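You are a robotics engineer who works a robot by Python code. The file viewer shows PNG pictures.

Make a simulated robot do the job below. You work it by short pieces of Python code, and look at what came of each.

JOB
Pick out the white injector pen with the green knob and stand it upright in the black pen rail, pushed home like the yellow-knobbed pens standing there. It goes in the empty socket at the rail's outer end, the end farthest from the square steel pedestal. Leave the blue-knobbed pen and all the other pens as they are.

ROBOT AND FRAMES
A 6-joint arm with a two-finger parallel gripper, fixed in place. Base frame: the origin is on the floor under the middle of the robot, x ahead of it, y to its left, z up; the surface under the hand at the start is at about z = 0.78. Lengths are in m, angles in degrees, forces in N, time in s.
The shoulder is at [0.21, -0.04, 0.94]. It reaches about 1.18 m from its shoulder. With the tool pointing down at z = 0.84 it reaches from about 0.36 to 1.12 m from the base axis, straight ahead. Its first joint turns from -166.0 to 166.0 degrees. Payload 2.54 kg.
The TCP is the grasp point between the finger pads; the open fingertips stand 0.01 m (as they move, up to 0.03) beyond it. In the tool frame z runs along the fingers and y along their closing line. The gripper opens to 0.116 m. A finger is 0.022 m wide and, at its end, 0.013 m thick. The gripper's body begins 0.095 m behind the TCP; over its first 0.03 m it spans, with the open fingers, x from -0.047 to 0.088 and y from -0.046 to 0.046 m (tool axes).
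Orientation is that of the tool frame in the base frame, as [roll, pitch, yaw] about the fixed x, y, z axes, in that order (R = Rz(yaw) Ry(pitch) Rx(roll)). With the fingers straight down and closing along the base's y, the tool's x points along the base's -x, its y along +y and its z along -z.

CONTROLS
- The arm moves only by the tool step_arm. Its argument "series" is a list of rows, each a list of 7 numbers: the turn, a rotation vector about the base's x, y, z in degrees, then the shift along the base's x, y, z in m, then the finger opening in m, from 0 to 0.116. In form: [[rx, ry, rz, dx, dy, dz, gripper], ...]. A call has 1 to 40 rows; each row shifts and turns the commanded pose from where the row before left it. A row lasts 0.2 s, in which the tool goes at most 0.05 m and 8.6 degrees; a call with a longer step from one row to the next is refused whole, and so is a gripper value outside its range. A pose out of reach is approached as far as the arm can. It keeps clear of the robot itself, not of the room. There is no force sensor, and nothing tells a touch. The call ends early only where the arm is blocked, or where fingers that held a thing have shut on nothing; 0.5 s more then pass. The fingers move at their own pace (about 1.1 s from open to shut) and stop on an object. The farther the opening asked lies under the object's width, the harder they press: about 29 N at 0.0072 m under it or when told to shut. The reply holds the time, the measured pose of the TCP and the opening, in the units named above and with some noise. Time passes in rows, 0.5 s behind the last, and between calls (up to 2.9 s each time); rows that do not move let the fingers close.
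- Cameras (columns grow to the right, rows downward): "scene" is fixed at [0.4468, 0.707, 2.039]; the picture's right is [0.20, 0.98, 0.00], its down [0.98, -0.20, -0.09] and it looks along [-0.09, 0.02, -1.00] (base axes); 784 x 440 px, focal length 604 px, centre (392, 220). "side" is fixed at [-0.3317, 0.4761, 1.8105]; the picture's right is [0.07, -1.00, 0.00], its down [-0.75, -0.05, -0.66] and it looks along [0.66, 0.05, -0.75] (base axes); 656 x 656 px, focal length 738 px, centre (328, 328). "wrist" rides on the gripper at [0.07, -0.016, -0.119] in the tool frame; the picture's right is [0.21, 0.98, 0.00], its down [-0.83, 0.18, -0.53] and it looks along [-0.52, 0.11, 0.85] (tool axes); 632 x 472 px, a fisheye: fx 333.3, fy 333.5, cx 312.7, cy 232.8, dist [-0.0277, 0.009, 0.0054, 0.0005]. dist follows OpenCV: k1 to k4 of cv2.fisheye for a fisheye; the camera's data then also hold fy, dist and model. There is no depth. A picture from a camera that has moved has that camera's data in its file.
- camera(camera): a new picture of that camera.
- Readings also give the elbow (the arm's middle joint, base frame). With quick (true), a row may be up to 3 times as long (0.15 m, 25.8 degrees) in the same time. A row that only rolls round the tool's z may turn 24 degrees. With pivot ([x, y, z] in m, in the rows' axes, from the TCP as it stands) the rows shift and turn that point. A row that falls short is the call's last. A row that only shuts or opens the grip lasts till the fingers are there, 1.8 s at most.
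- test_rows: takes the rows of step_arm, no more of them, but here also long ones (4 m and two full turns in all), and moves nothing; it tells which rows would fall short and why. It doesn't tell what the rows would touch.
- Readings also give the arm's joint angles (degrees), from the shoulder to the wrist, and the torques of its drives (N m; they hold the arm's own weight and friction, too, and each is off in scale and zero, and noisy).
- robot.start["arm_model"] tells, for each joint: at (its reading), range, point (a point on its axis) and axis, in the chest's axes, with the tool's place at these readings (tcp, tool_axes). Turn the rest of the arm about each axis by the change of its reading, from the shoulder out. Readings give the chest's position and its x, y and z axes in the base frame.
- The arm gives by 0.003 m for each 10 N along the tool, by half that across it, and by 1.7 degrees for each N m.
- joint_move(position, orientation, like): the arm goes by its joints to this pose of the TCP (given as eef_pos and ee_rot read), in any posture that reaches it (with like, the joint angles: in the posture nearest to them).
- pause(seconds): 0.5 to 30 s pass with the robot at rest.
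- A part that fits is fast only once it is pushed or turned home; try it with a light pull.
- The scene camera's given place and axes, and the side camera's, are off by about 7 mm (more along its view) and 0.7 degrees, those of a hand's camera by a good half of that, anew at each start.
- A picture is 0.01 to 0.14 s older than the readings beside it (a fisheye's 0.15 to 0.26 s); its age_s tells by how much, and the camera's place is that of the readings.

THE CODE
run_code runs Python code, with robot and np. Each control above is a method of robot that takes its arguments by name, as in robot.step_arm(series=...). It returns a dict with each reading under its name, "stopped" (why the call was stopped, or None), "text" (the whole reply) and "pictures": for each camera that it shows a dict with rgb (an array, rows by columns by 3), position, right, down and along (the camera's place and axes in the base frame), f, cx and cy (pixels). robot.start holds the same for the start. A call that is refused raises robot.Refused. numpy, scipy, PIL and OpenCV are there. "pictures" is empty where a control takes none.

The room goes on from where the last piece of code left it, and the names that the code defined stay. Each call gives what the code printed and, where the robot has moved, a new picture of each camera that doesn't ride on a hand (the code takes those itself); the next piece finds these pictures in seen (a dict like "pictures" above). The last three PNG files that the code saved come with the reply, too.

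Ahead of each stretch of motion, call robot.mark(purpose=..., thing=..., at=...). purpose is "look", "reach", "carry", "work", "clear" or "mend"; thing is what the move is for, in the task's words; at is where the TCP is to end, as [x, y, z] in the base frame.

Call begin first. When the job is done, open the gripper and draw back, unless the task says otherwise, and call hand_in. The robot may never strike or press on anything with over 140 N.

Request:
begin()

```text
The code runs in /workdir/runs/start0.
time: 0.0
eef_pos: [0.0653, 0.4705, 1.1568]
ee_rot: [-179.9, 0.0, 180.0]
grip_width: 0.1163
joint angles: [-105.8, 4.6, 0.0, 87.2, 0.0, 90.0, 105.8]
joint torques: [0.15, -17.4, 0.74, -14.56, -0.03, 0.01, 0.07]
elbow: [0.1992, -0.0052, 1.3821]
chest position: [0.2106, 0.0009, 0.939]
chest axes: [[1.0, -0.0002, -0.0003], [0.0002, 1.0, -0.0009], [0.0003, 0.0009, 1.0]]
at 0 s; pictures: scene, side
```

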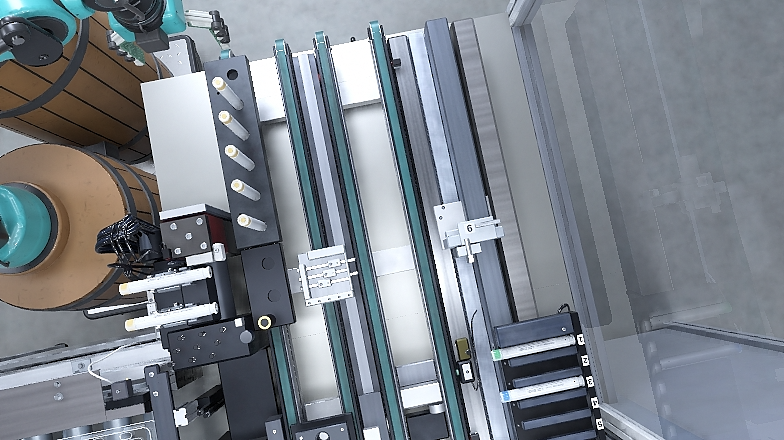

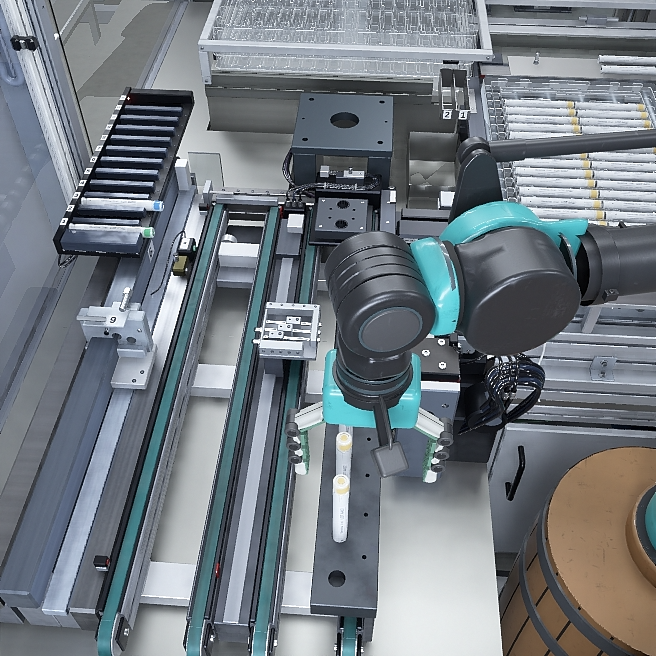

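```python
from PIL import Image
import cv2, json
print(robot.start.keys())
print(robot.start['text'])
print(robot.start['arm_model'])
for k,p in robot.start['pictures'].items():
    print(k,{a:b for a,b in p.items() if a!='rgb'})
def crop(p,box,s,name):
    im=Image.fromarray(p['rgb'] if isinstance(p,dict) else p).crop(box)
    im=im.resize((im.width*s,im.height*s),Image.BICUBIC); im.save(name)
P=robot.start['pictures']
crop(P['scene'],(470,300,630,440),6,'a.png')
crop(P['side'],(40,160,210,280),6,'b.png')
w=robot.camera(camera='wrist')
print(w.keys()); print(w['text'])
print({a:b for a,b in w['pictures']['wrist'].items() if a!='rgb'})
crop(w['pictures']['wrist'],(0,0,632,472),2,'c.png')
```

```text
dict_keys(['stopped', 'text', 'time', 'eef_pos', 'ee_rot', 'grip_width', 'joint angles', 'joint torques', 'elbow', 'chest position', 'chest axes', 'pictures', 'arm_model'])
time: 0.0
eef_pos: [0.0653, 0.4705, 1.1568]
ee_rot: [-179.9, 0.0, 180.0]
grip_width: 0.1163
joint angles: [-105.8, 4.6, 0.0, 87.2, 0.0, 90.0, 105.8]
joint torques: [0.15, -17.4, 0.74, -14.56, -0.03, 0.01, 0.07]
elbow: [0.1992, -0.0052, 1.3821]
chest position: [0.2106, 0.0009, 0.939]
chest axes: [[1.0, -0.0002, -0.0003], [0.0002, 1.0, -0.0009], [0.0003, 0.0009, 1.0]]
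{'at': [-105.79, 4.6, 0.0, 87.2, -0.02, 89.96, 105.81], 'range': [[-164.0, 164.0], [-52.0, 84.0], [0.0, 0.0], [28.0, 167.0], [-164.0, 164.0], [-115.0, 115.0], [-172.0, 172.0]], 'point': [[-0.0003, -0.0407, -0.1593], [-0.0003, -0.0408, 0.0007], [-0.0033, -0.0307, 0.1339], [-0.0102, -0.0069, 0.4445], [-0.1175, 0.3725, 0.4641], [-0.1447, 0.4688, 0.4642], [-0.1447, 0.4689, 0.3992]], 'axis': [[0.0003, 0.0009, -1.0], [0.0, 0.0, 0.0], [0.0, 0.0, 0.0], [0.0, 0.0, 0.0], [-0.2721, 0.9623, 0.0008], [-0.9623, -0.2721, -0.001], [0.0005, 0.0018, -1.0]], 'slides': [False, False, False, False, False, False, False], 'tcp': [-0.1446, 0.4692, 0.2192], 'tool_axes': [[-1.0, 0.0004, -0.0005], [0.0004, 1.0, 0.0018], [0.0005, 0.0018, -1.0]]}
scene {'position': array([0.4468, 0.707 , 2.039 ]), 'right': array([0.1957, 0.9807, 0.    ]), 'down': array([ 0.9769, -0.195 , -0.0877]), 'along': array([-0.086 ,  0.0172, -0.9961]), 'f': 604.4, 'cx': 392.0, 'cy': 220.0, 'age_s': 0.114}
wrist {'position': array([-0.0036,  0.456 ,  1.275 ]), 'right': array([-2.139e-01,  9.768e-01,  1.000e-04]), 'down': array([0.826 , 0.1809, 0.5339]), 'along': array([ 0.5216,  0.1143, -0.8455]), 'f': 333.3, 'cx': 312.7, 'cy': 232.8, 'fy': 333.5, 'dist': array([-0.0277,  0.009 ,  0.0054,  0.0005]), 'model': 'fisheye', 'age_s': 0.196}
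side {'position': array([-0.3317,  0.4761,  1.8105]), 'right': array([ 0.0717, -0.9974,  0.    ]), 'down': array([-0.7473, -0.0537, -0.6623]), 'along': array([ 0.6606,  0.0475, -0.7492]), 'f': 737.6, 'cx': 328.0, 'cy': 328.0, 'age_s': 0.124}
dict_keys(['stopped', 'text', 'taken', 'pictures'])
taken
{'position': array([-0.0036,  0.456 ,  1.275 ]), 'right': array([-2.139e-01,  9.768e-01,  1.000e-04]), 'down': array([0.826 , 0.1809, 0.5339]), 'along': array([ 0.5216,  0.1143, -0.8455]), 'f': 333.3, 'cx': 312.7, 'cy': 232.8, 'fy': 333.5, 'dist': array([-0.0277,  0.009 ,  0.0054,  0.0005]), 'model': 'fisheye', 'age_s': 0.196}
at 0 s; pictures: a.png, b.png, c.png
```

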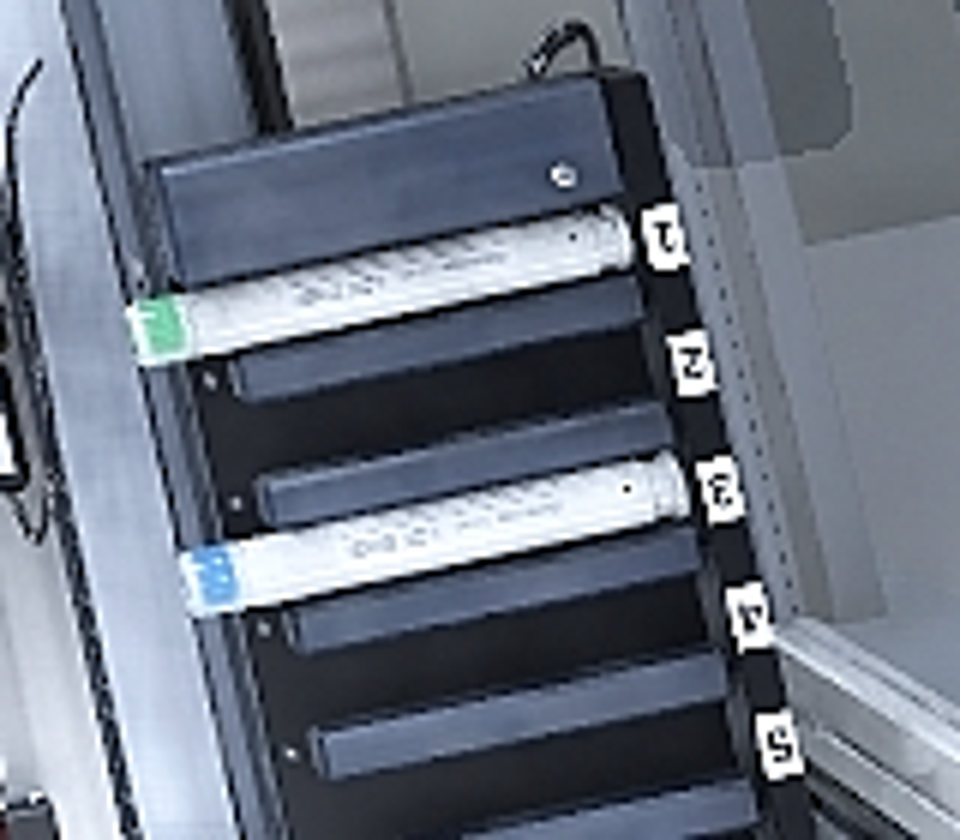

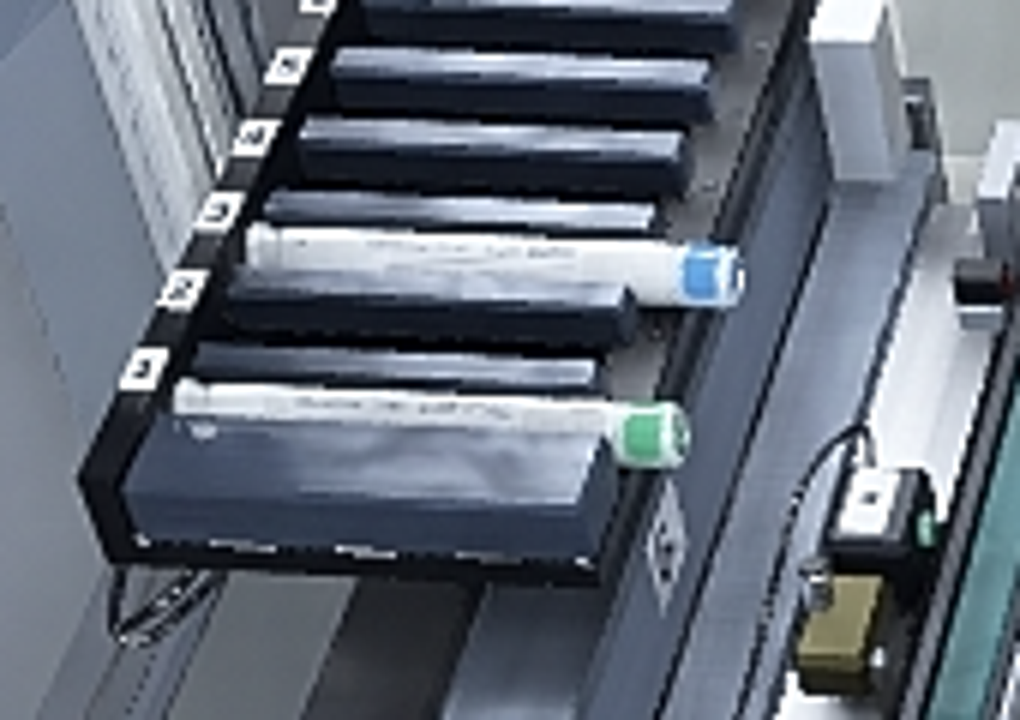

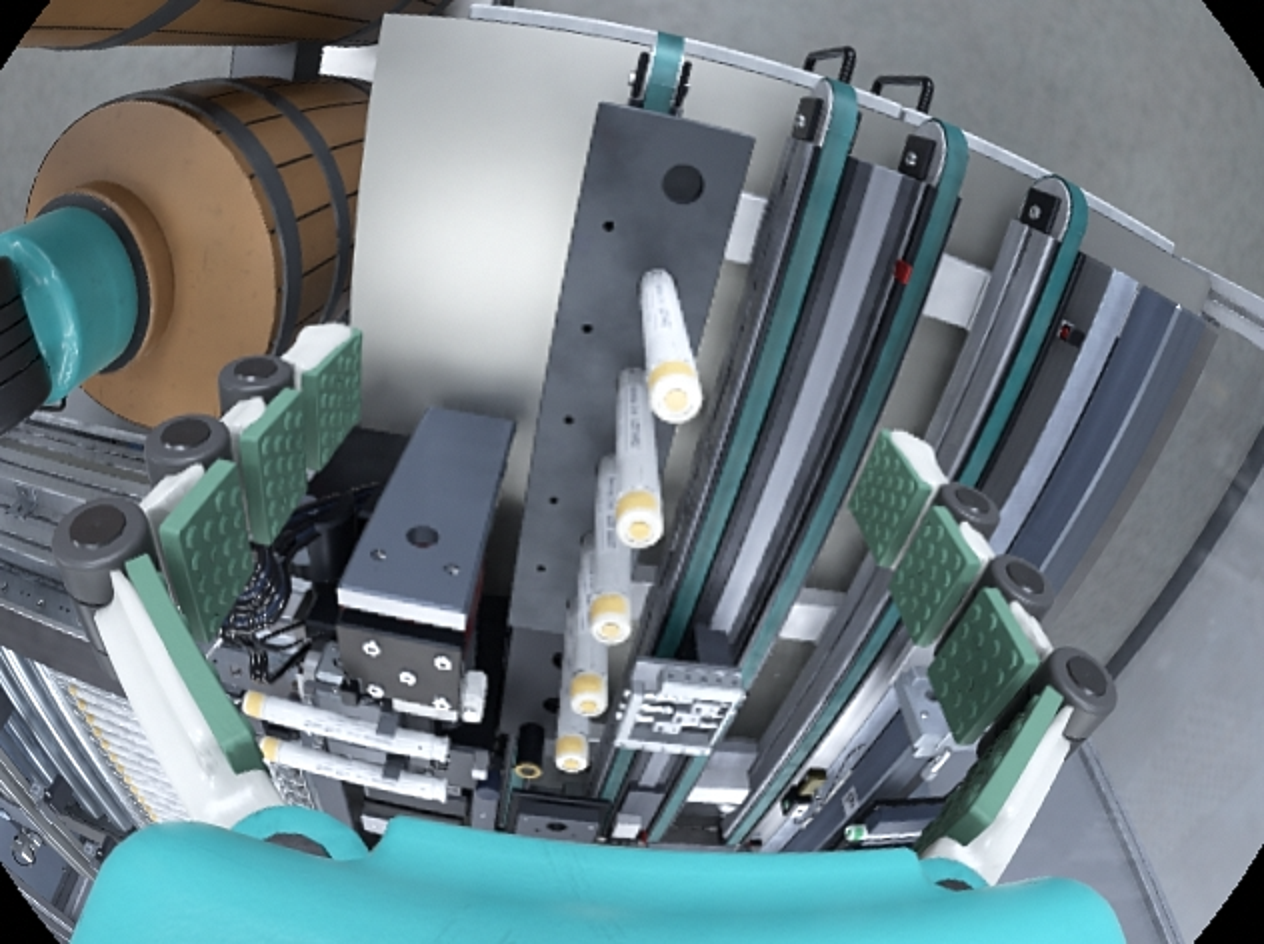

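```python
from scipy.spatial.transform import Rotation as Rot
from scipy.optimize import least_squares
def grab(cam,n=6):
    ps=[robot.camera(camera=cam)['pictures'][cam] for i in range(n)]
    p=dict(ps[-1]); p['rgb']=np.mean([q['rgb'].astype(float) for q in ps],0).round().astype(np.uint8)
    for k in ['position','right','down','along']: p[k]=np.mean([q[k] for q in ps],0)
    return p
def ray(p,u,v):
    if p.get('model')=='fisheye':
        K=np.array([[p['f'],0,p['cx']],[0,p['fy'],p['cy']],[0,0,1]])
        x,y=cv2.fisheye.undistortPoints(np.array([[[u,v]]],float),K,np.array(p['dist']))[0,0]
    else: x=(u-p['cx'])/p['f']; y=(v-p['cy'])/p['f']
    d=x*p['right']+y*p['down']+p['along']
    return p['position'],d/np.linalg.norm(d)
def proj(p,X):
    X=np.atleast_2d(X)-p['position']
    c=np.stack([X@p['right'],X@p['down'],X@p['along']],1)
    if p.get('model')=='fisheye':
        r=np.hypot(c[:,0],c[:,1]); th=np.arctan2(r,c[:,2]); k=p['dist']
        td=th*(1+k[0]*th**2+k[1]*th**4+k[2]*th**6+k[3]*th**8)
        return np.stack([p['f']*td*c[:,0]/r+p['cx'],p['fy']*td*c[:,1]/r+p['cy']],1)
    return np.stack([p['f']*c[:,0]/c[:,2]+p['cx'],p['f']*c[:,1]/c[:,2]+p['cy']],1)
def tri(*obs):
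    A=np.zeros((3,3));b=np.zeros(3);R=[]
    for p,u,v in obs:
        o,d=ray(p,u,v);M=np.eye(3)-np.outer(d,d);A+=M;b+=M@o;R.append((o,M))
    X=np.linalg.solve(A,b)
    return X,[round(float(np.linalg.norm(M@(X-o))),4) for o,M in R]
def onz(p,u,v,z):
    o,d=ray(p,u,v); return o+d*(z-o[2])/d[2]
np.set_printoptions(precision=4,suppress=True)
S0=grab('scene');D0=grab('side');W0=grab('wrist')
crop(S0,(170,30,330,260),5,'a.png')
crop(D0,(280,400,440,640),5,'b.png')
crop(W0,(230,30,410,400),4,'c.png')
```

```text
at 0 s; pictures: a.png, b.png, c.png
```

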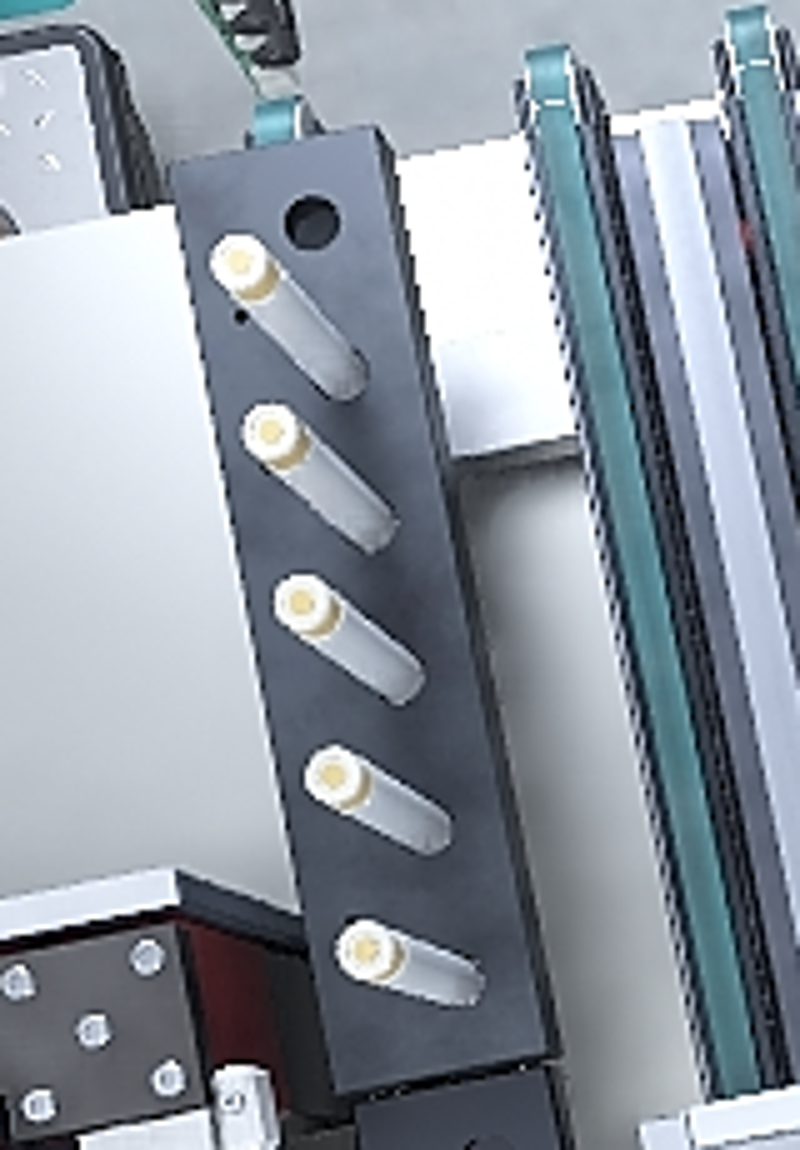

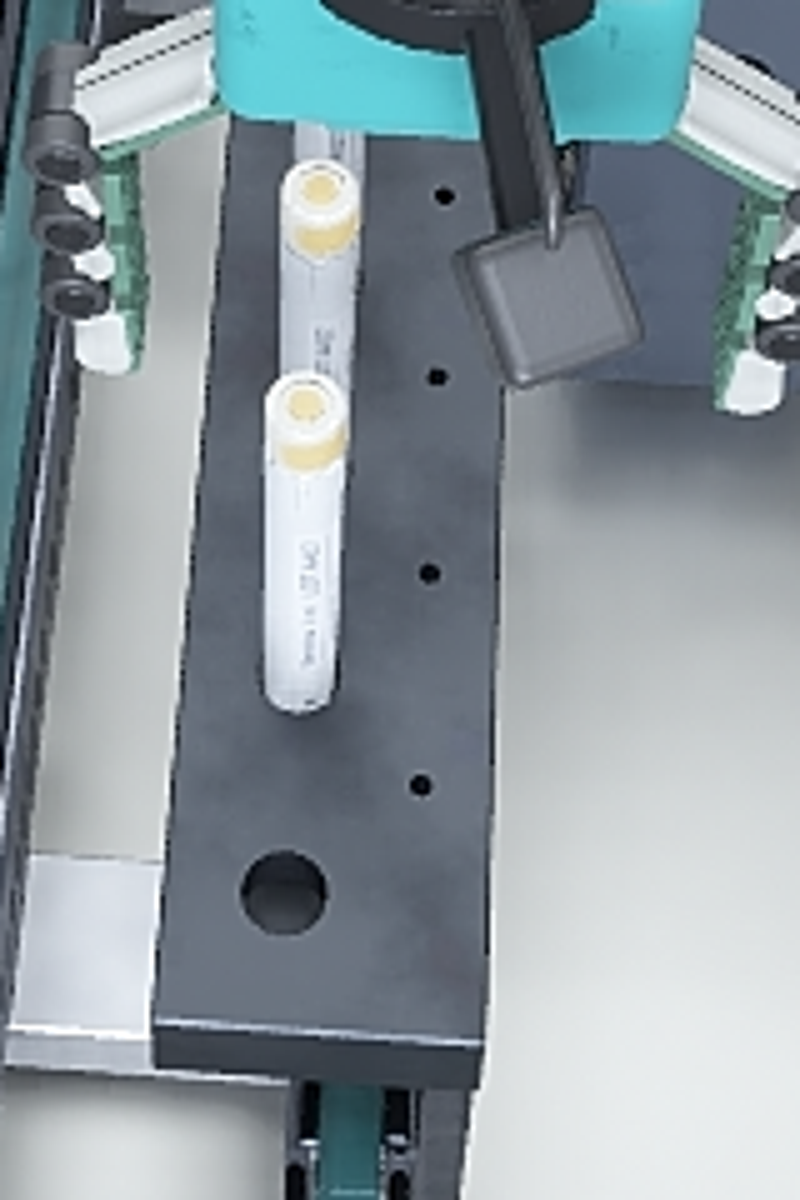

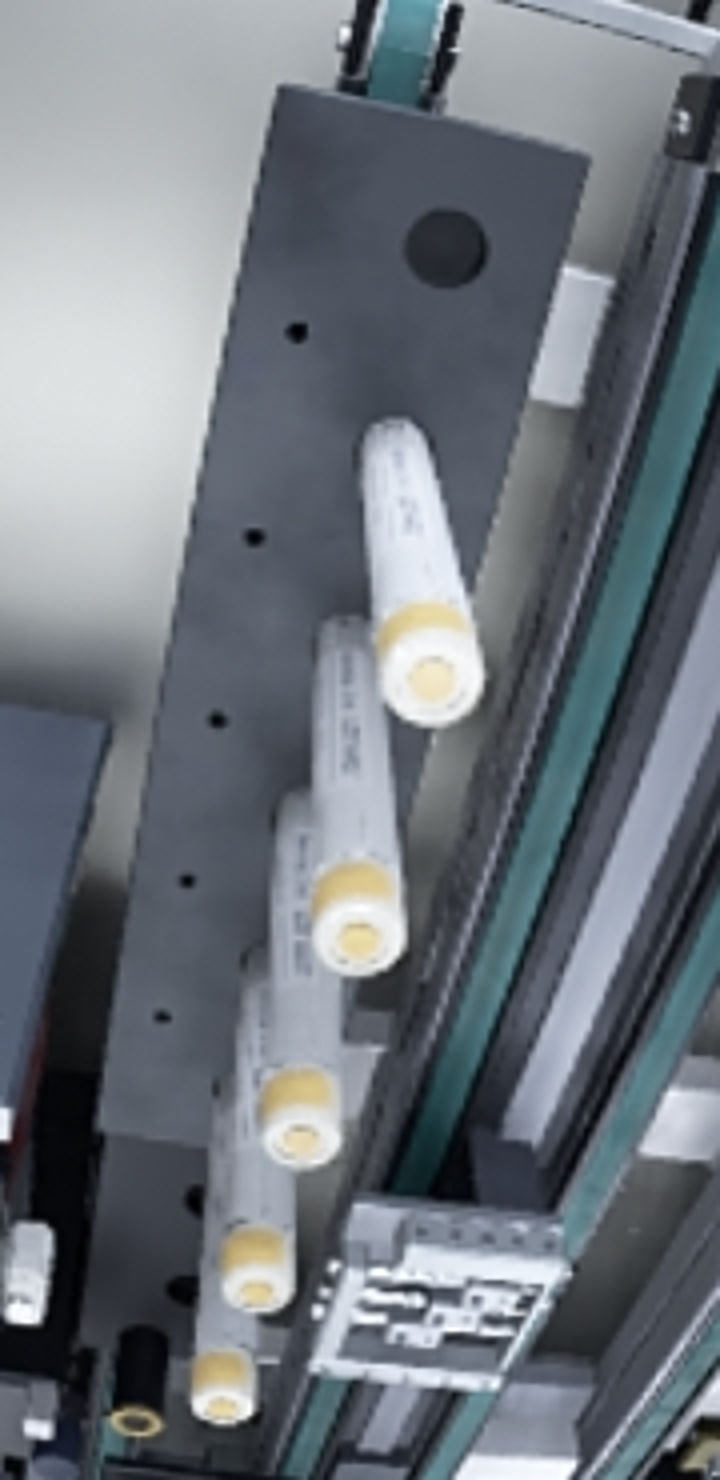

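```python
def sA(X,Y): return (S0,170+X/5,30+Y/5)
def dA(X,Y): return (D0,280+X/5,400+Y/5)
def wA(X,Y): return (W0,230+X/4-.5,30+Y/4-.5)
def sB(X,Y): return (S0,470+X/6,300+Y/6)
def dB(X,Y): return (D0,40+X/6,160+Y/6)
pts={'sock':[sA(312,222),dA(284,892),wA(446,248)],
'p1':[sA(239,262),dA(305,404),wA(431,678)],
'p2':[sA(270,431),dA(320,188),wA(358,940)],
'p3':[sA(301,602),wA(299,1139)],
'p4':[sA(332,775),wA(256,1292)],
'p5':[sA(364,949),wA(222,1407)],
'h1':[sA(241,317),dA(421,785),wA(297,332)],
'h2':[dA(430,573),wA(254,537)],
'h3':[dA(437,377),wA(217,719)],
'h4':[dA(444,196),wA(187,881)],
'c1':[sA(171,162),dA(484,1042),wA(279,85)],
'c2':[sA(376,126),dA(155,1022),wA(591,158)],
'gk':[sB(133,333),dB(682,436)],
'gt':[sB(630,236),dB(176,402)],
'bk':[sB(186,583),dB(738,276)],
'bt':[sB(686,482),dB(248,250)],
'screw':[sB(563,177),dB(204,430)],
'l1':[sB(662,238),dB(144,369)],
'l2':[sB(690,363),dB(181,290)],
'l3':[sB(719,490),dB(217,212)],
'l4':[sB(749,617),dB(254,137)],
'l5':[sB(779,746),dB(288,66)],
}
for k,v in pts.items(): print(k,*tri(*v), tri(*v[:2])[0] if len(v)>2 else '')
crop(S0,(480,305,600,410),9,'a.png')
crop(D0,(45,185,185,275),9,'b.png')
crop(W0,(390,370,490,440),10,'c.png')
```

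```text
sock [0.0311 0.491  0.9504] [0.0016, 0.0026, 0.0032] [0.0294 0.4903 0.9487]
p1 [0.0876 0.4913 1.0794] [0.0017, 0.001, 0.0013] [0.0875 0.4905 1.0783]
p2 [0.1445 0.4915 1.0785] [0.0018, 0.0002, 0.0017] [0.1448 0.4906 1.0782]
p3 [0.2014 0.4915 1.0768] [0.002, 0.002] 
p4 [0.2588 0.4918 1.0761] [0.0025, 0.0025] 
p5 [0.316  0.4921 1.0754] [0.0026, 0.0026] 
h1 [0.0606 0.4597 0.9497] [0.0021, 0.0025, 0.0031] [0.0593 0.4584 0.9475]
h2 [0.1271 0.4608 0.9264] [0.0016, 0.0016] 
h3 [0.1725 0.461  0.9497] [0.0015, 0.0015] 
h4 [0.2016 0.4612 0.9896] [0.0005, 0.0005] 
c1 [-0.0008  0.4431  0.9493] [0.0021, 0.0027, 0.0043] [-0.0032  0.4422  0.9484]
c2 [-0.0007  0.5198  0.9474] [0.0018, 0.0029, 0.0041] [-0.003   0.519   0.9459]
gk [0.6238 0.8515 0.9538] [0.0008, 0.0008] 
gt [0.6243 1.0008 0.9572] [0.0004, 0.0004] 
bk [0.6974 0.8516 0.9534] [0.0009, 0.0009] 
bt [0.6973 1.0018 0.9549] [0.0004, 0.0004] 
screw [0.6022 0.983  0.9667] [0.0002, 0.0002] 
l1 [0.6246 1.0069 0.9691] [0.0001, 0.0001] 
l2 [0.6612 1.0072 0.9685] [0.0, 0.0] 
l3 [0.6981 1.0075 0.9684] [0.0001, 0.0001] 
l4 [0.735  1.0076 0.9682] [0.0003, 0.0003] 
l5 [0.7725 1.0082 0.9671] [0.0003, 0.0003]
at 0 s; pictures: a.png, b.png, c.png
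```

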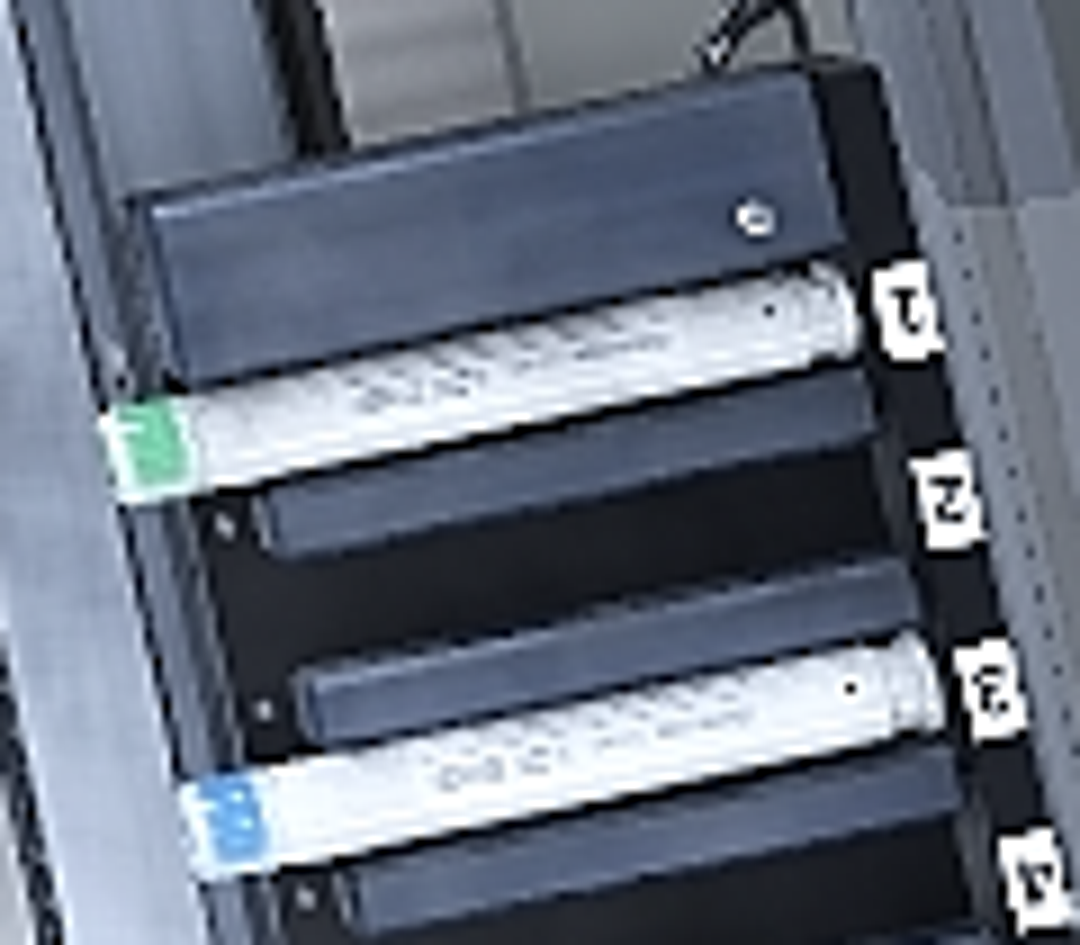

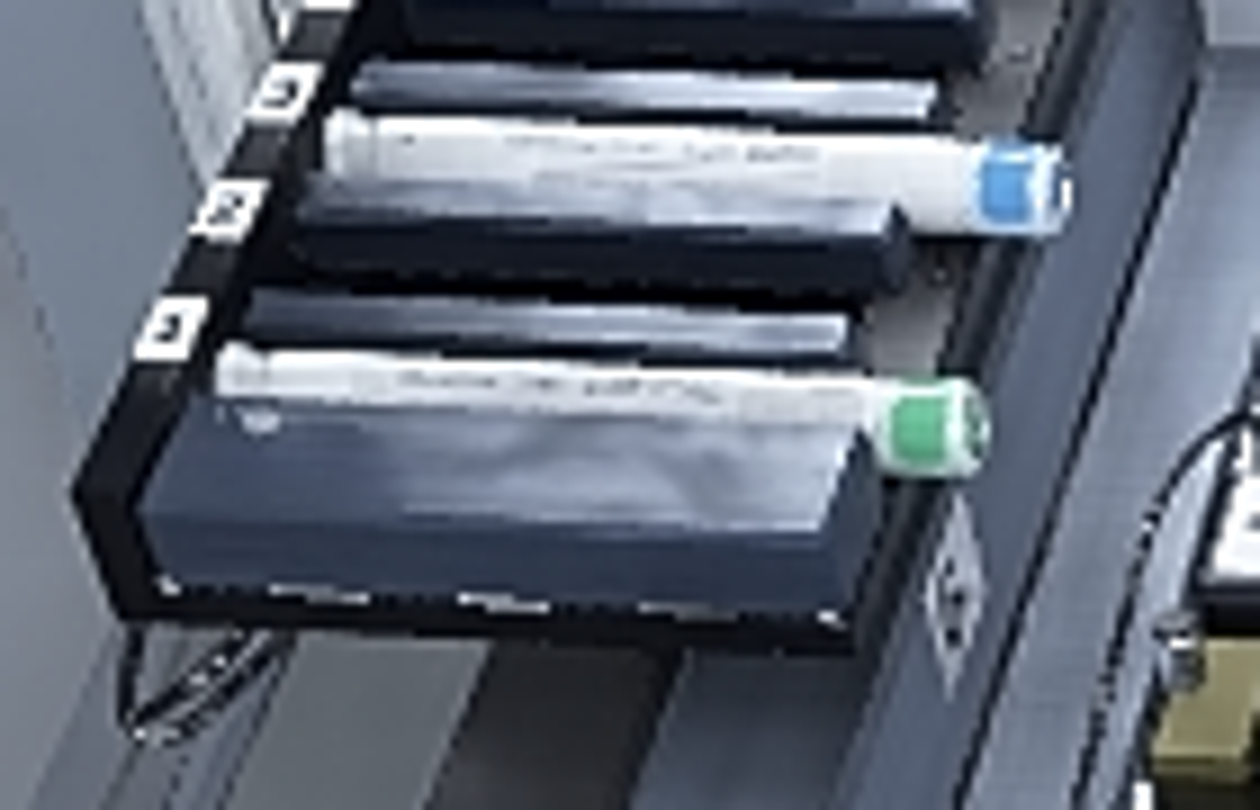

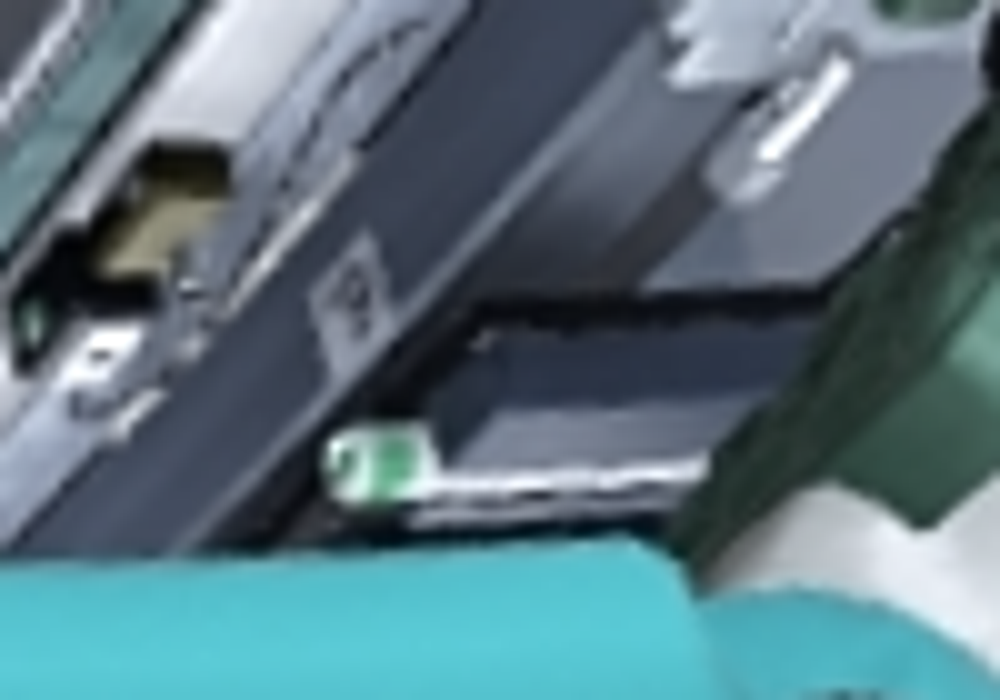

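```python
crop(S0,(80,190,380,440),4,'a.png')
crop(W0,(100,290,400,440),5,'b.png')
crop(D0,(60,140,400,420),4,'c.png')
```

```text
at 0 s; pictures: a.png, b.png, c.png
```

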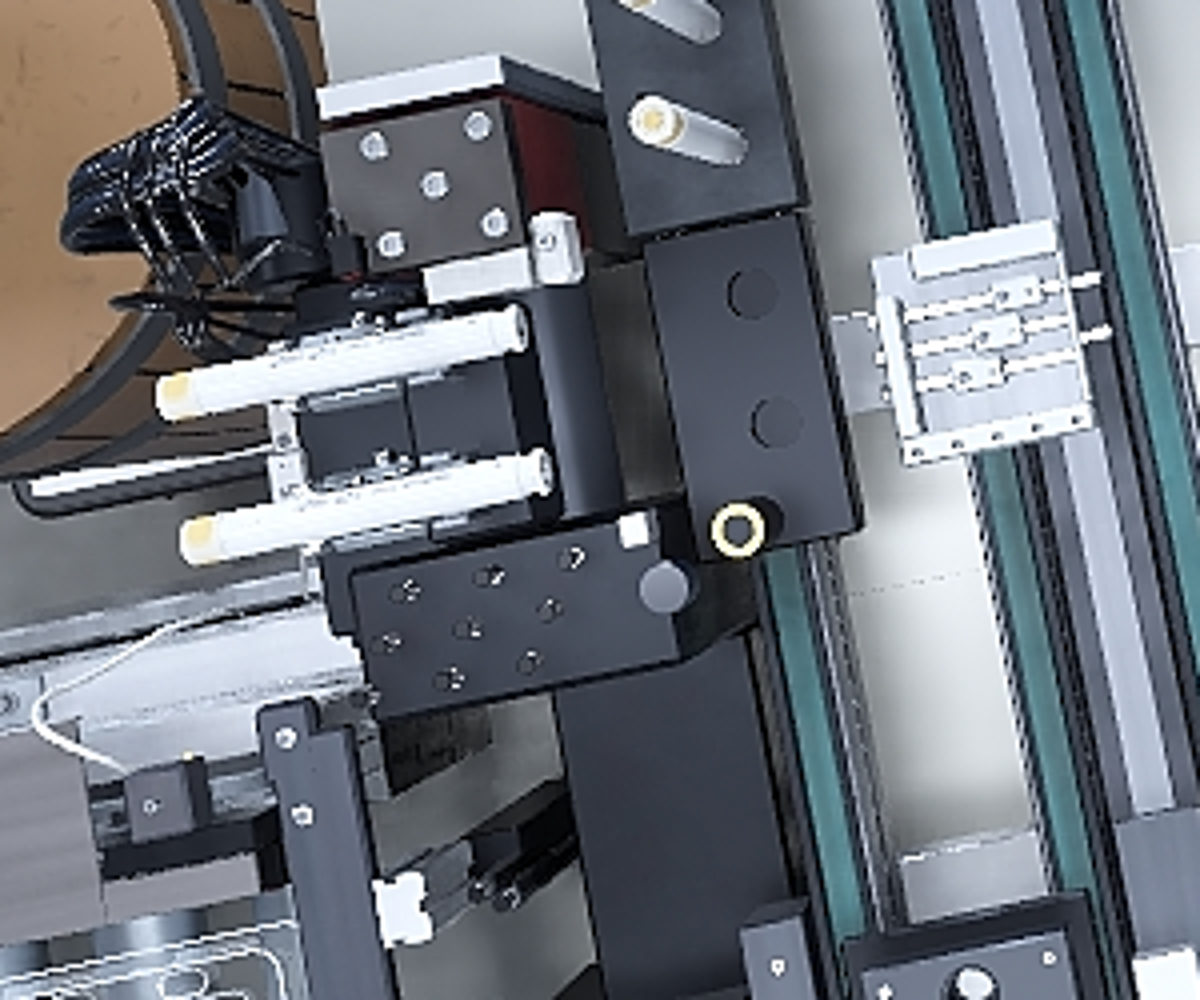

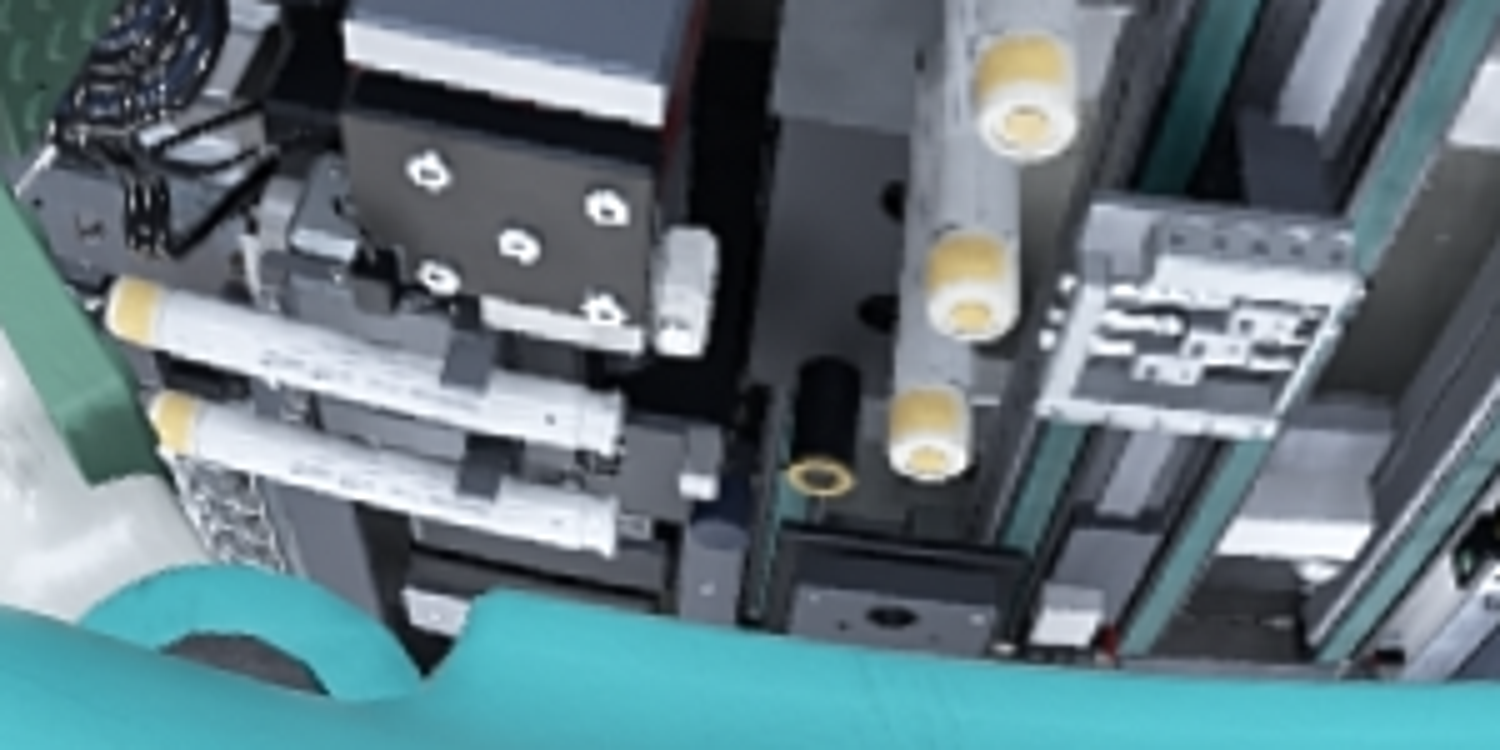

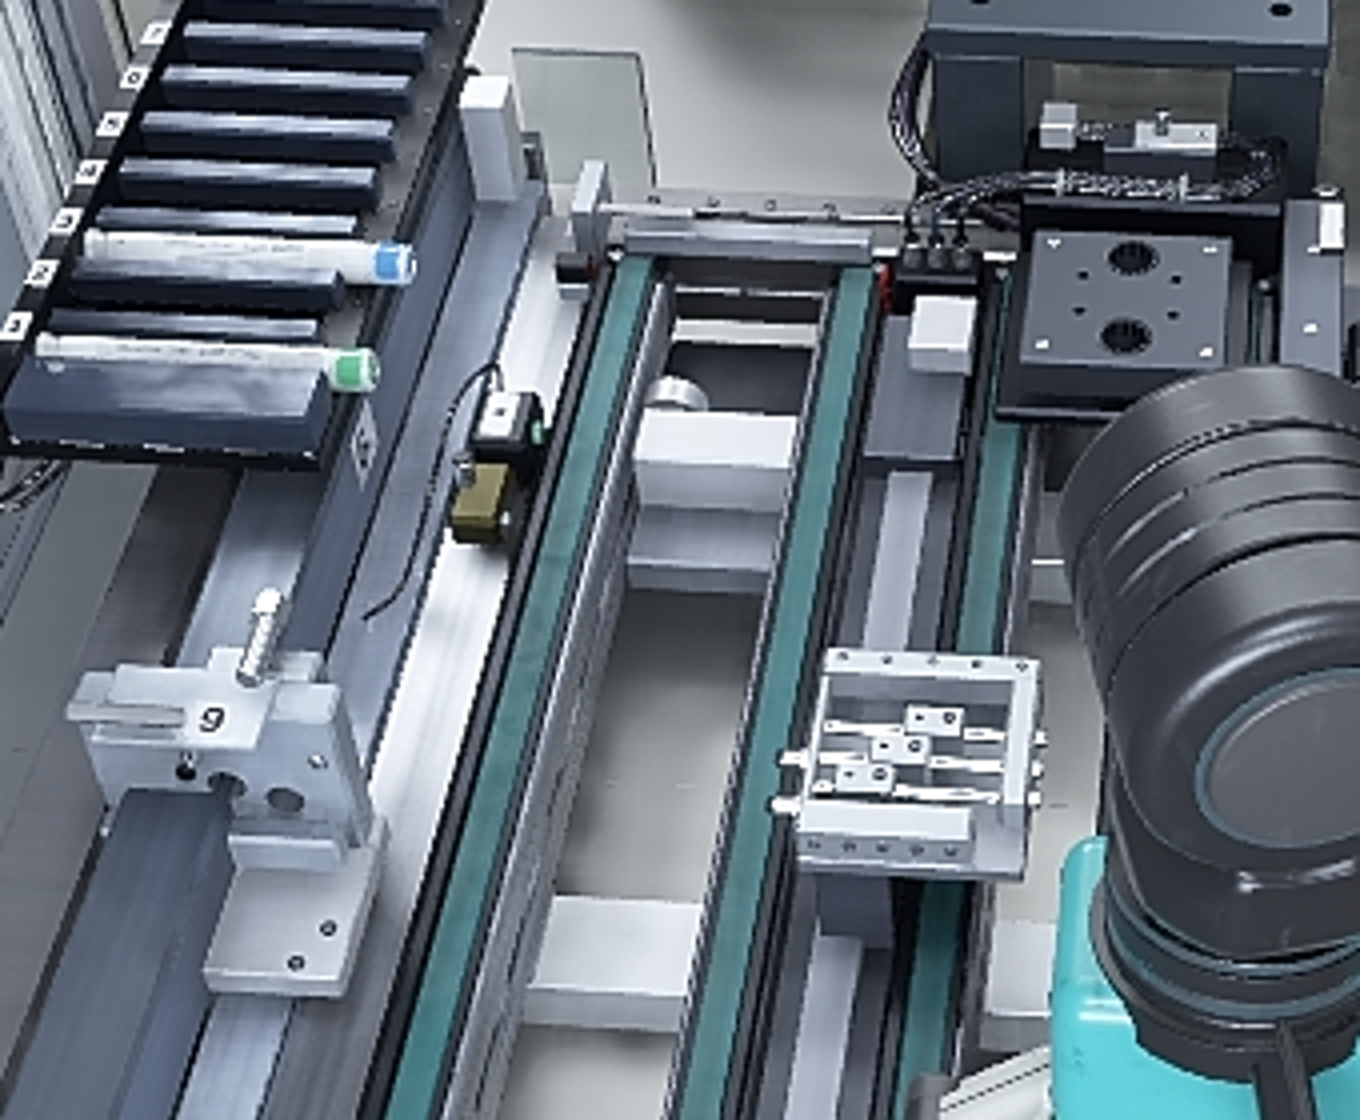

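```python
def sC(X,Y): return (S0,80+X/4,190+Y/4)
def wC(X,Y): return (W0,100+X/5-.5,290+Y/5-.5)
def dC(X,Y): return (D0,60+X/4,140+Y/4)
pts2={'lp1k':[sC(160,400),wC(110,308)],'lp1t':[sC(522,327),wC(622,425)],
'lp2k':[sC(183,543),wC(152,420)],'lp2t':[sC(548,471),wC(615,528)],
'sc':[sC(434,184),wC(518,245)],'sc1':[sC(373,146),wC(428,171)],'sc2':[sC(478,125),wC(607,208)],
'brass':[sC(738,530),wC(820,477)],'cyl':[sC(665,587),wC(718,535)],'wb':[sC(633,529),wC(698,487)],
'fixA':[sC(905,462),dC(1040,655),wC(1040,412)],'fixB':[sC(1093,425),dC(828,648),wC(1275,438)],
'pal':[sC(1049,958),dC(1042,344)],'pal2':[sC(885,992),dC(1206,352)],'dot':[sC(778,967),dC(1310,328),wC(707,588)],
'sens':[(S0,465.5,372),dC(500,412)],'nine':[(S0,470,229.5),dC(212,718)],
}
for k,v in pts2.items(): print(k,*tri(*v))
SH=np.array([0.2103,-0.0399,0.9397])
def Rz(a): return Rot.from_euler('z',a,degrees=True).as_matrix()
def Ry(a): return Rot.from_euler('y',a,degrees=True).as_matrix()
def Rx(a): return Rot.from_euler('x',a,degrees=True).as_matrix()
def ik(p,R):
    w=np.array(p)-0.245*R[:,2]; d=w-SH; az=np.degrees(np.arctan2(d[1],d[0])); r=np.hypot(d[0],d[1]); L=np.linalg.norm(d)
    l1=0.4452;l2=0.4947
    e=np.arctan2(d[2],r); a1=e+np.arccos((l1*l1+L*L-l2*l2)/(2*l1*L)); a2=e-np.arccos((l2*l2+L*L-l1*l1)/(2*l2*L))-np.arctan2(.0193,.494)
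    el=SH+Rz(az)@np.array([l1*np.cos(a1),0,l1*np.sin(a1)])
    F=Rz(az)@Ry(-np.degrees(a2))
    T0=Ry(-90)@np.diag([-1,1,-1.])
    M=F.T@R@T0.T
    j=Rot.from_matrix(M).as_euler('XYX',degrees=True)
    return dict(j1=-az,fp=np.degrees(a2),j=j,w=w,el=el,F=F[:,0])
def Rg(a):
    a=np.radians(a); z=np.array([0,np.sin(a),-np.cos(a)]); x=np.array([0,np.cos(a),np.sin(a)]); return np.stack([x,np.cross(z,x),z],1)
print(ik([0.0653,0.4705,1.1568],np.diag([-1,1,-1.])))
for a in [30,40,45,50,60]:
    k=ik([0.624,0.86,0.954],Rg(a)); print(a,k['j'],k['w'],k['el'],'forearm at y=.42',k['w']+k['F']*(0.42-k['w'][1])/k['F'][1])
    for yaw in [0,-45,-90]:
        R=Rz(yaw)@Rz(180)@Rx(-90)@Rg(a); k=ik([0.031,0.491,1.07],R); print('   ins',yaw,R[:,2],k['j'],k['w'])
    for yaw in [0,45,-45,90]:
        R=Rz(yaw)@Rx(-90)@Rg(a); k=ik([0.031,0.491,1.07],R); print('   ins direct',yaw,R[:,2],k['j'],k['w'])
```

```text
lp1k [0.3871 0.2677 1.0399] [0.0039, 0.0039]
lp1t [0.3856 0.4174 1.0375] [0.0036, 0.0036]
lp2k [0.4462 0.2682 1.04  ] [0.0043, 0.0043]
lp2t [0.4458 0.4169 1.0374] [0.0027, 0.0027]
sc [0.3198 0.3899 1.033 ] [0.0033, 0.0033]
sc1 [0.2993 0.3679 1.0329] [0.0037, 0.0037]
sc2 [0.2989 0.4118 1.0327] [0.0031, 0.0031]
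brass [0.4864 0.477  0.9823] [0.0028, 0.0028]
cyl [0.5033 0.4465 1.0022] [0.0025, 0.0025]
wb [0.4767 0.4376 1.    ] [0.0032, 0.0032]
fixA [0.4728 0.548  0.9532] [0.0019, 0.0019, 0.0036]
fixB [0.4726 0.6327 0.9529] [0.0017, 0.0009, 0.0026]
pal [0.7051 0.5641 0.9173] [0.0004, 0.0004]
pal2 [0.7054 0.4886 0.9169] [0.0004, 0.0004]
dot [0.6836 0.4453 0.9401] [0.0043, 0.0096, 0.0066]
sens [0.6499 0.8054 0.9096] [0.0015, 0.0015]
nine [0.3983 0.8573 0.9756] [0.0003, 0.0003]
{'j1': np.float64(-105.85936626660569), 'fp': np.float64(-0.10840358997589053), 'j': array([ -0.    ,  89.8916, 105.8594]), 'w': array([0.0653, 0.4705, 1.4018]), 'el': array([ 0.2004, -0.005 ,  1.3834]), 'F': array([-0.2733,  0.9619, -0.0019])}
30 [ 15.4051  62.1579 147.9238] [0.624  0.7375 1.1662] [0.3916 0.3008 1.1616] forearm at y=.42 [0.455  0.42   1.1769]
   ins 0 [ 0.     0.866 -0.5  ] [-70.3167  26.8054  83.8696] [0.031  0.2788 1.1925]
   ins -45 [ 0.6124  0.6124 -0.5   ] [-63.6665  74.5293 110.0634] [-0.119   0.341   1.1925]
   ins -90 [ 0.866  0.    -0.5  ] [-47.2019 108.2064 127.214 ] [-0.1812  0.491   1.1925]
   ins direct 0 [ 0.    -0.866 -0.5  ] [  16.647   134.8389 -161.2151] [0.031  0.7032 1.1925]
   ins direct 45 [ 0.6124 -0.6124 -0.5   ] [-22.6696 132.3908 154.4015] [-0.119   0.641   1.1925]
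   ins direct -45 [-0.6124 -0.6124 -0.5   ] [  43.9425  113.1405 -130.6696] [0.181  0.641  1.1925]
   ins direct 90 [ 0.866 -0.    -0.5  ] [-47.2019 108.2064 127.214 ] [-0.1812  0.491   1.1925]
40 [ 25.2108  47.2699 139.1676] [0.624  0.7025 1.1417] [0.3851 0.2737 1.203 ] forearm at y=.42 [0.4666 0.42   1.195 ]
   ins 0 [ 0.      0.766  -0.6428] [-43.4324  31.0597  57.6037] [0.031  0.3033 1.2275]
   ins -45 [ 0.5417  0.5417 -0.6428] [-53.1872  71.7818 101.9807] [-0.1017  0.3583  1.2275]
   ins -90 [ 0.766   0.     -0.6428] [-40.3569 103.3114 126.0099] [-0.1567  0.491   1.2275]
   ins direct 0 [ 0.     -0.766  -0.6428] [  13.4186  126.9494 -162.7269] [0.031  0.6787 1.2275]
   ins direct 45 [ 0.5417 -0.5417 -0.6428] [-18.4583 124.8846 156.1496] [-0.1017  0.6237  1.2275]
   ins direct -45 [-0.5417 -0.5417 -0.6428] [  37.4083  107.8399 -130.3173] [0.1637 0.6237 1.2275]
   ins direct 90 [ 0.766  -0.     -0.6428] [-40.3569 103.3114 126.0099] [-0.1567  0.491   1.2275]
45 [ 32.1308  41.1311 132.7553] [0.624  0.6868 1.1272] [0.3832 0.2638 1.2156] forearm at y=.42 [0.4721 0.42   1.1954]
   ins 0 [ 0.      0.7071 -0.7071] [-33.6628  34.8685  48.1714] [0.031  0.3178 1.2432]
   ins -45 [ 0.5     0.5    -0.7071] [-47.7137  70.9493  97.758 ] [-0.0915  0.3685  1.2432]
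   ins -90 [ 0.7071  0.     -0.7071] [-36.8518 100.8325 125.1832] [-0.1422  0.491   1.2432]
   ins direct 0 [ 0.     -0.7071 -0.7071] [  11.9789  122.7866 -163.2388] [0.031  0.6642 1.2432]
   ins direct 45 [ 0.5    -0.5    -0.7071] [-16.5406 120.9113 156.7364] [-0.0915  0.6135  1.2432]
   ins direct -45 [-0.5    -0.5    -0.7071] [  34.1103  105.1007 -129.9042] [0.1535 0.6135 1.2432]
   ins direct 90 [ 0.7071 -0.     -0.7071] [-36.8518 100.8325 125.1832] [-0.1422  0.491   1.2432]
50 [ 40.979   35.9251 124.4028] [0.624  0.6723 1.1115] [0.3821 0.2559 1.2246] forearm at y=.42 [0.4774 0.42   1.1922]
   ins 0 [ 0.      0.6428 -0.766 ] [-26.0568  39.3016  40.9198] [0.031  0.3335 1.2577]
   ins -45 [ 0.4545  0.4545 -0.766 ] [-42.1385  70.5038  93.4749] [-0.0804  0.3796  1.2577]
   ins -90 [ 0.6428  0.     -0.766 ] [-33.2705  98.3434 124.1895] [-0.1265  0.491   1.2577]
   ins direct 0 [ 0.     -0.6428 -0.766 ] [  10.6227  118.4897 -163.6038] [0.031  0.6485 1.2577]
   ins direct 45 [ 0.4545 -0.4545 -0.766 ] [-14.713  116.8028 157.1433] [-0.0804  0.6024  1.2577]
   ins direct -45 [-0.4545 -0.4545 -0.766 ] [  30.769   102.3114 -129.3154] [0.1424 0.6024 1.2577]
   ins direct 90 [ 0.6428 -0.     -0.766 ] [-33.2705  98.3434 124.1895] [-0.1265  0.491   1.2577]
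60 [ 65.5279  29.3718 100.8369] [0.624  0.6478 1.0765] [0.3823 0.2461 1.2344] forearm at y=.42 [0.487  0.42   1.1777]
   ins 0 [ 0.     0.5   -0.866] [-15.4097  49.1502  31.037 ] [0.031  0.3685 1.2822]
   ins -45 [ 0.3536  0.3536 -0.866 ] [-30.8953  70.8105  84.9554] [-0.0556  0.4044  1.2822]
   ins -90 [ 0.5    0.    -0.866] [-25.813   93.3862 121.6448] [-0.0915  0.491   1.2822]
   ins direct 0 [ 0.    -0.5   -0.866] [   8.0704  109.5278 -163.9182] [0.031  0.6135 1.2822]
   ins direct 45 [ 0.3536 -0.3536 -0.866 ] [-11.2241 108.2183 157.4324] [-0.0556  0.5776  1.2822]
   ins direct -45 [-0.3536 -0.3536 -0.866 ] [  23.8798   96.6289 -127.5494] [0.1176 0.5776 1.2822]
   ins direct 90 [ 0.5   -0.    -0.866] [-25.813   93.3862 121.6448] [-0.0915  0.491   1.2822]
at 0 s; pictures: none, as the robot has not moved
```

```python
def pose(r): return np.array(r['eef_pos']),Rot.from_euler('xyz',r['ee_rot'],degrees=True).as_matrix()
cmdP,cmdR=pose(robot.start); cmdG=0.116
def bez(ps,t):
    ps=[np.array(p,float) for p in ps]
    while len(ps)>1: ps=[a*(1-t)+b*t for a,b in zip(ps,ps[1:])]
    return ps[0]
def sm(t): t=np.clip(t,0,1); return t*t*(3-2*t)
def torows(path):
    p,R=cmdP,cmdR; rows=[]
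    for q,Q,g in path:
        rows.append([*map(float,Rot.from_matrix(Q@R.T).as_rotvec(degrees=True)),*map(float,q-p),float(g)]); p,R=q,Q
    return rows
def mkpath(ps,R,g,n):
    rv=Rot.from_matrix(R@cmdR.T).as_rotvec(); out=[]
    for i in range(1,n+1):
        t=sm(i/n); out.append((bez([cmdP]+list(ps),t),Rot.from_rotvec(rv*t).as_matrix()@cmdR,cmdG+(g-cmdG)*t))
    return out
LOG=[]
def run(path):
    global cmdP,cmdR,cmdG,last
    last=robot.step_arm(series=torows(path)); cmdP,cmdR,cmdG=path[-1]; print(last['text'],'| stopped:',last['stopped'],'| cmd',cmdP); LOG.append((cmdP,cmdR,last)); return last
RG=Rg(60)
pre=np.array([0.624,0.782,1.005])
path=mkpath([[0.38,0.64,1.17],pre],RG,0.04,22)
rows=np.array(torows(path)); print(np.linalg.norm(rows[:,:3],axis=1).max(),np.linalg.norm(rows[:,3:6],axis=1).max())
for p,R,g in path[::2]:
    k=ik(p,R); print(p,k['j'],k['w'],k['el'])
t=robot.test_rows(series=rows.tolist()); print(t['text'])
```

```text
7.106885485876669 0.0448581275819862
[0.0691 0.4725 1.157 ] [  0.222   89.6577 105.7907] [0.0703 0.4718 1.4019] [ 0.2008 -0.0051  1.3834]
[0.097  0.4876 1.1577] [  1.7813  87.1622 105.3705] [0.1068 0.4776 1.4023] [ 0.2038 -0.0072  1.3836]
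[0.1468 0.5146 1.1572] [  5.0635  82.6136 104.6444] [0.1705 0.4865 1.3994] [ 0.2078 -0.0065  1.3836]
[0.2119 0.55   1.1529] [ 10.2344  76.4809 103.8712] [0.2503 0.4961 1.3888] [0.2135 0.0028 1.3828]
[0.2857 0.5906 1.1427] [ 17.1406  69.2212 103.3547] [0.3353 0.5051 1.3668] [0.2247 0.0231 1.3802]
[0.3623 0.6331 1.1254] [ 25.364   61.2602 103.1466] [0.4161 0.5138 1.3325] [0.2444 0.0517 1.374 ]
[0.4364 0.6746 1.1017] [ 34.4956  53.1007 102.9065] [0.486  0.5236 1.2882] [0.2711 0.0843 1.3629]
[0.5032 0.7125 1.0738] [ 44.181   45.4263 102.122 ] [0.5416 0.5354 1.2387] [0.3007 0.117  1.3464]
[0.5586 0.7442 1.0453] [ 53.7995  38.9965 100.5429] [0.5822 0.5487 1.1911] [0.3281 0.1465 1.3265]
[0.5991 0.7675 1.0213] [62.0779 34.4054 98.5401] [0.6088 0.561  1.1527] [0.3491 0.1694 1.3073]
[0.6211 0.7803 1.007 ] [67.1288 31.9881 97.0598] [0.6223 0.5687 1.1305] [0.3607 0.1823 1.2949]
every row is in reach
at 0 s; pictures: scene, side
```

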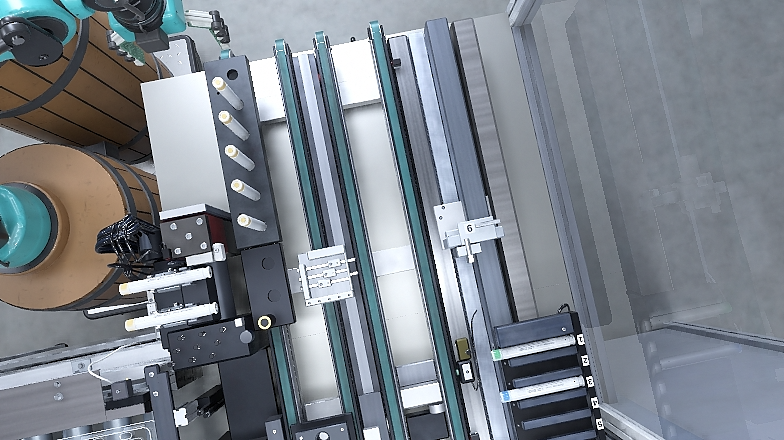

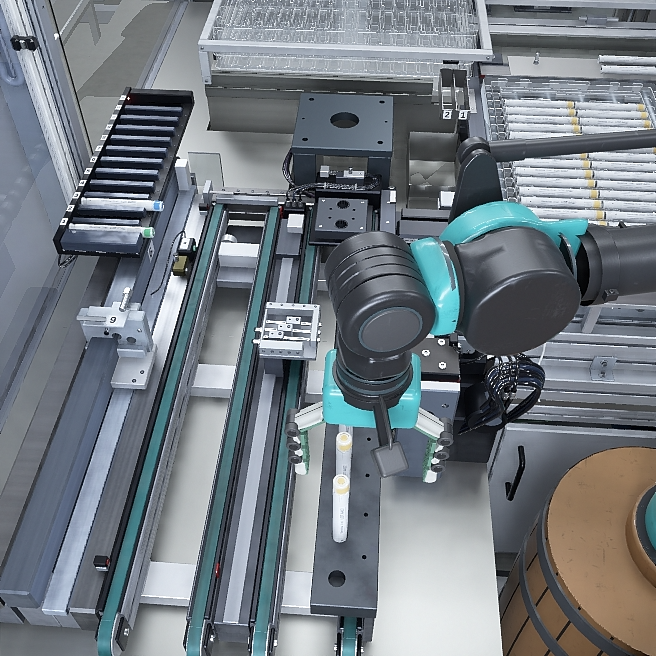

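```python
crop(S0,(0,0,260,130),5,'a.png')
crop(D0,(280,110,656,490),3,'b.png')
print(proj(S0,[[0.0653,0.4705,1.4018],[0.09,0.385,1.4018],[0.0653,0.4705,1.157]]),proj(D0,[[0.0653,0.4705,1.4018],[0.09,0.385,1.4018],[0.09,0.385,1.5]]))
```

```text
[[112.6958 -26.5928]
 [ 38.7994   9.4364]
 [187.7613  53.9828]] [[372.2027 294.6434]
 [481.8863 277.7263]
 [504.2225 175.7865]]
at 0 s; pictures: a.png, b.png
```

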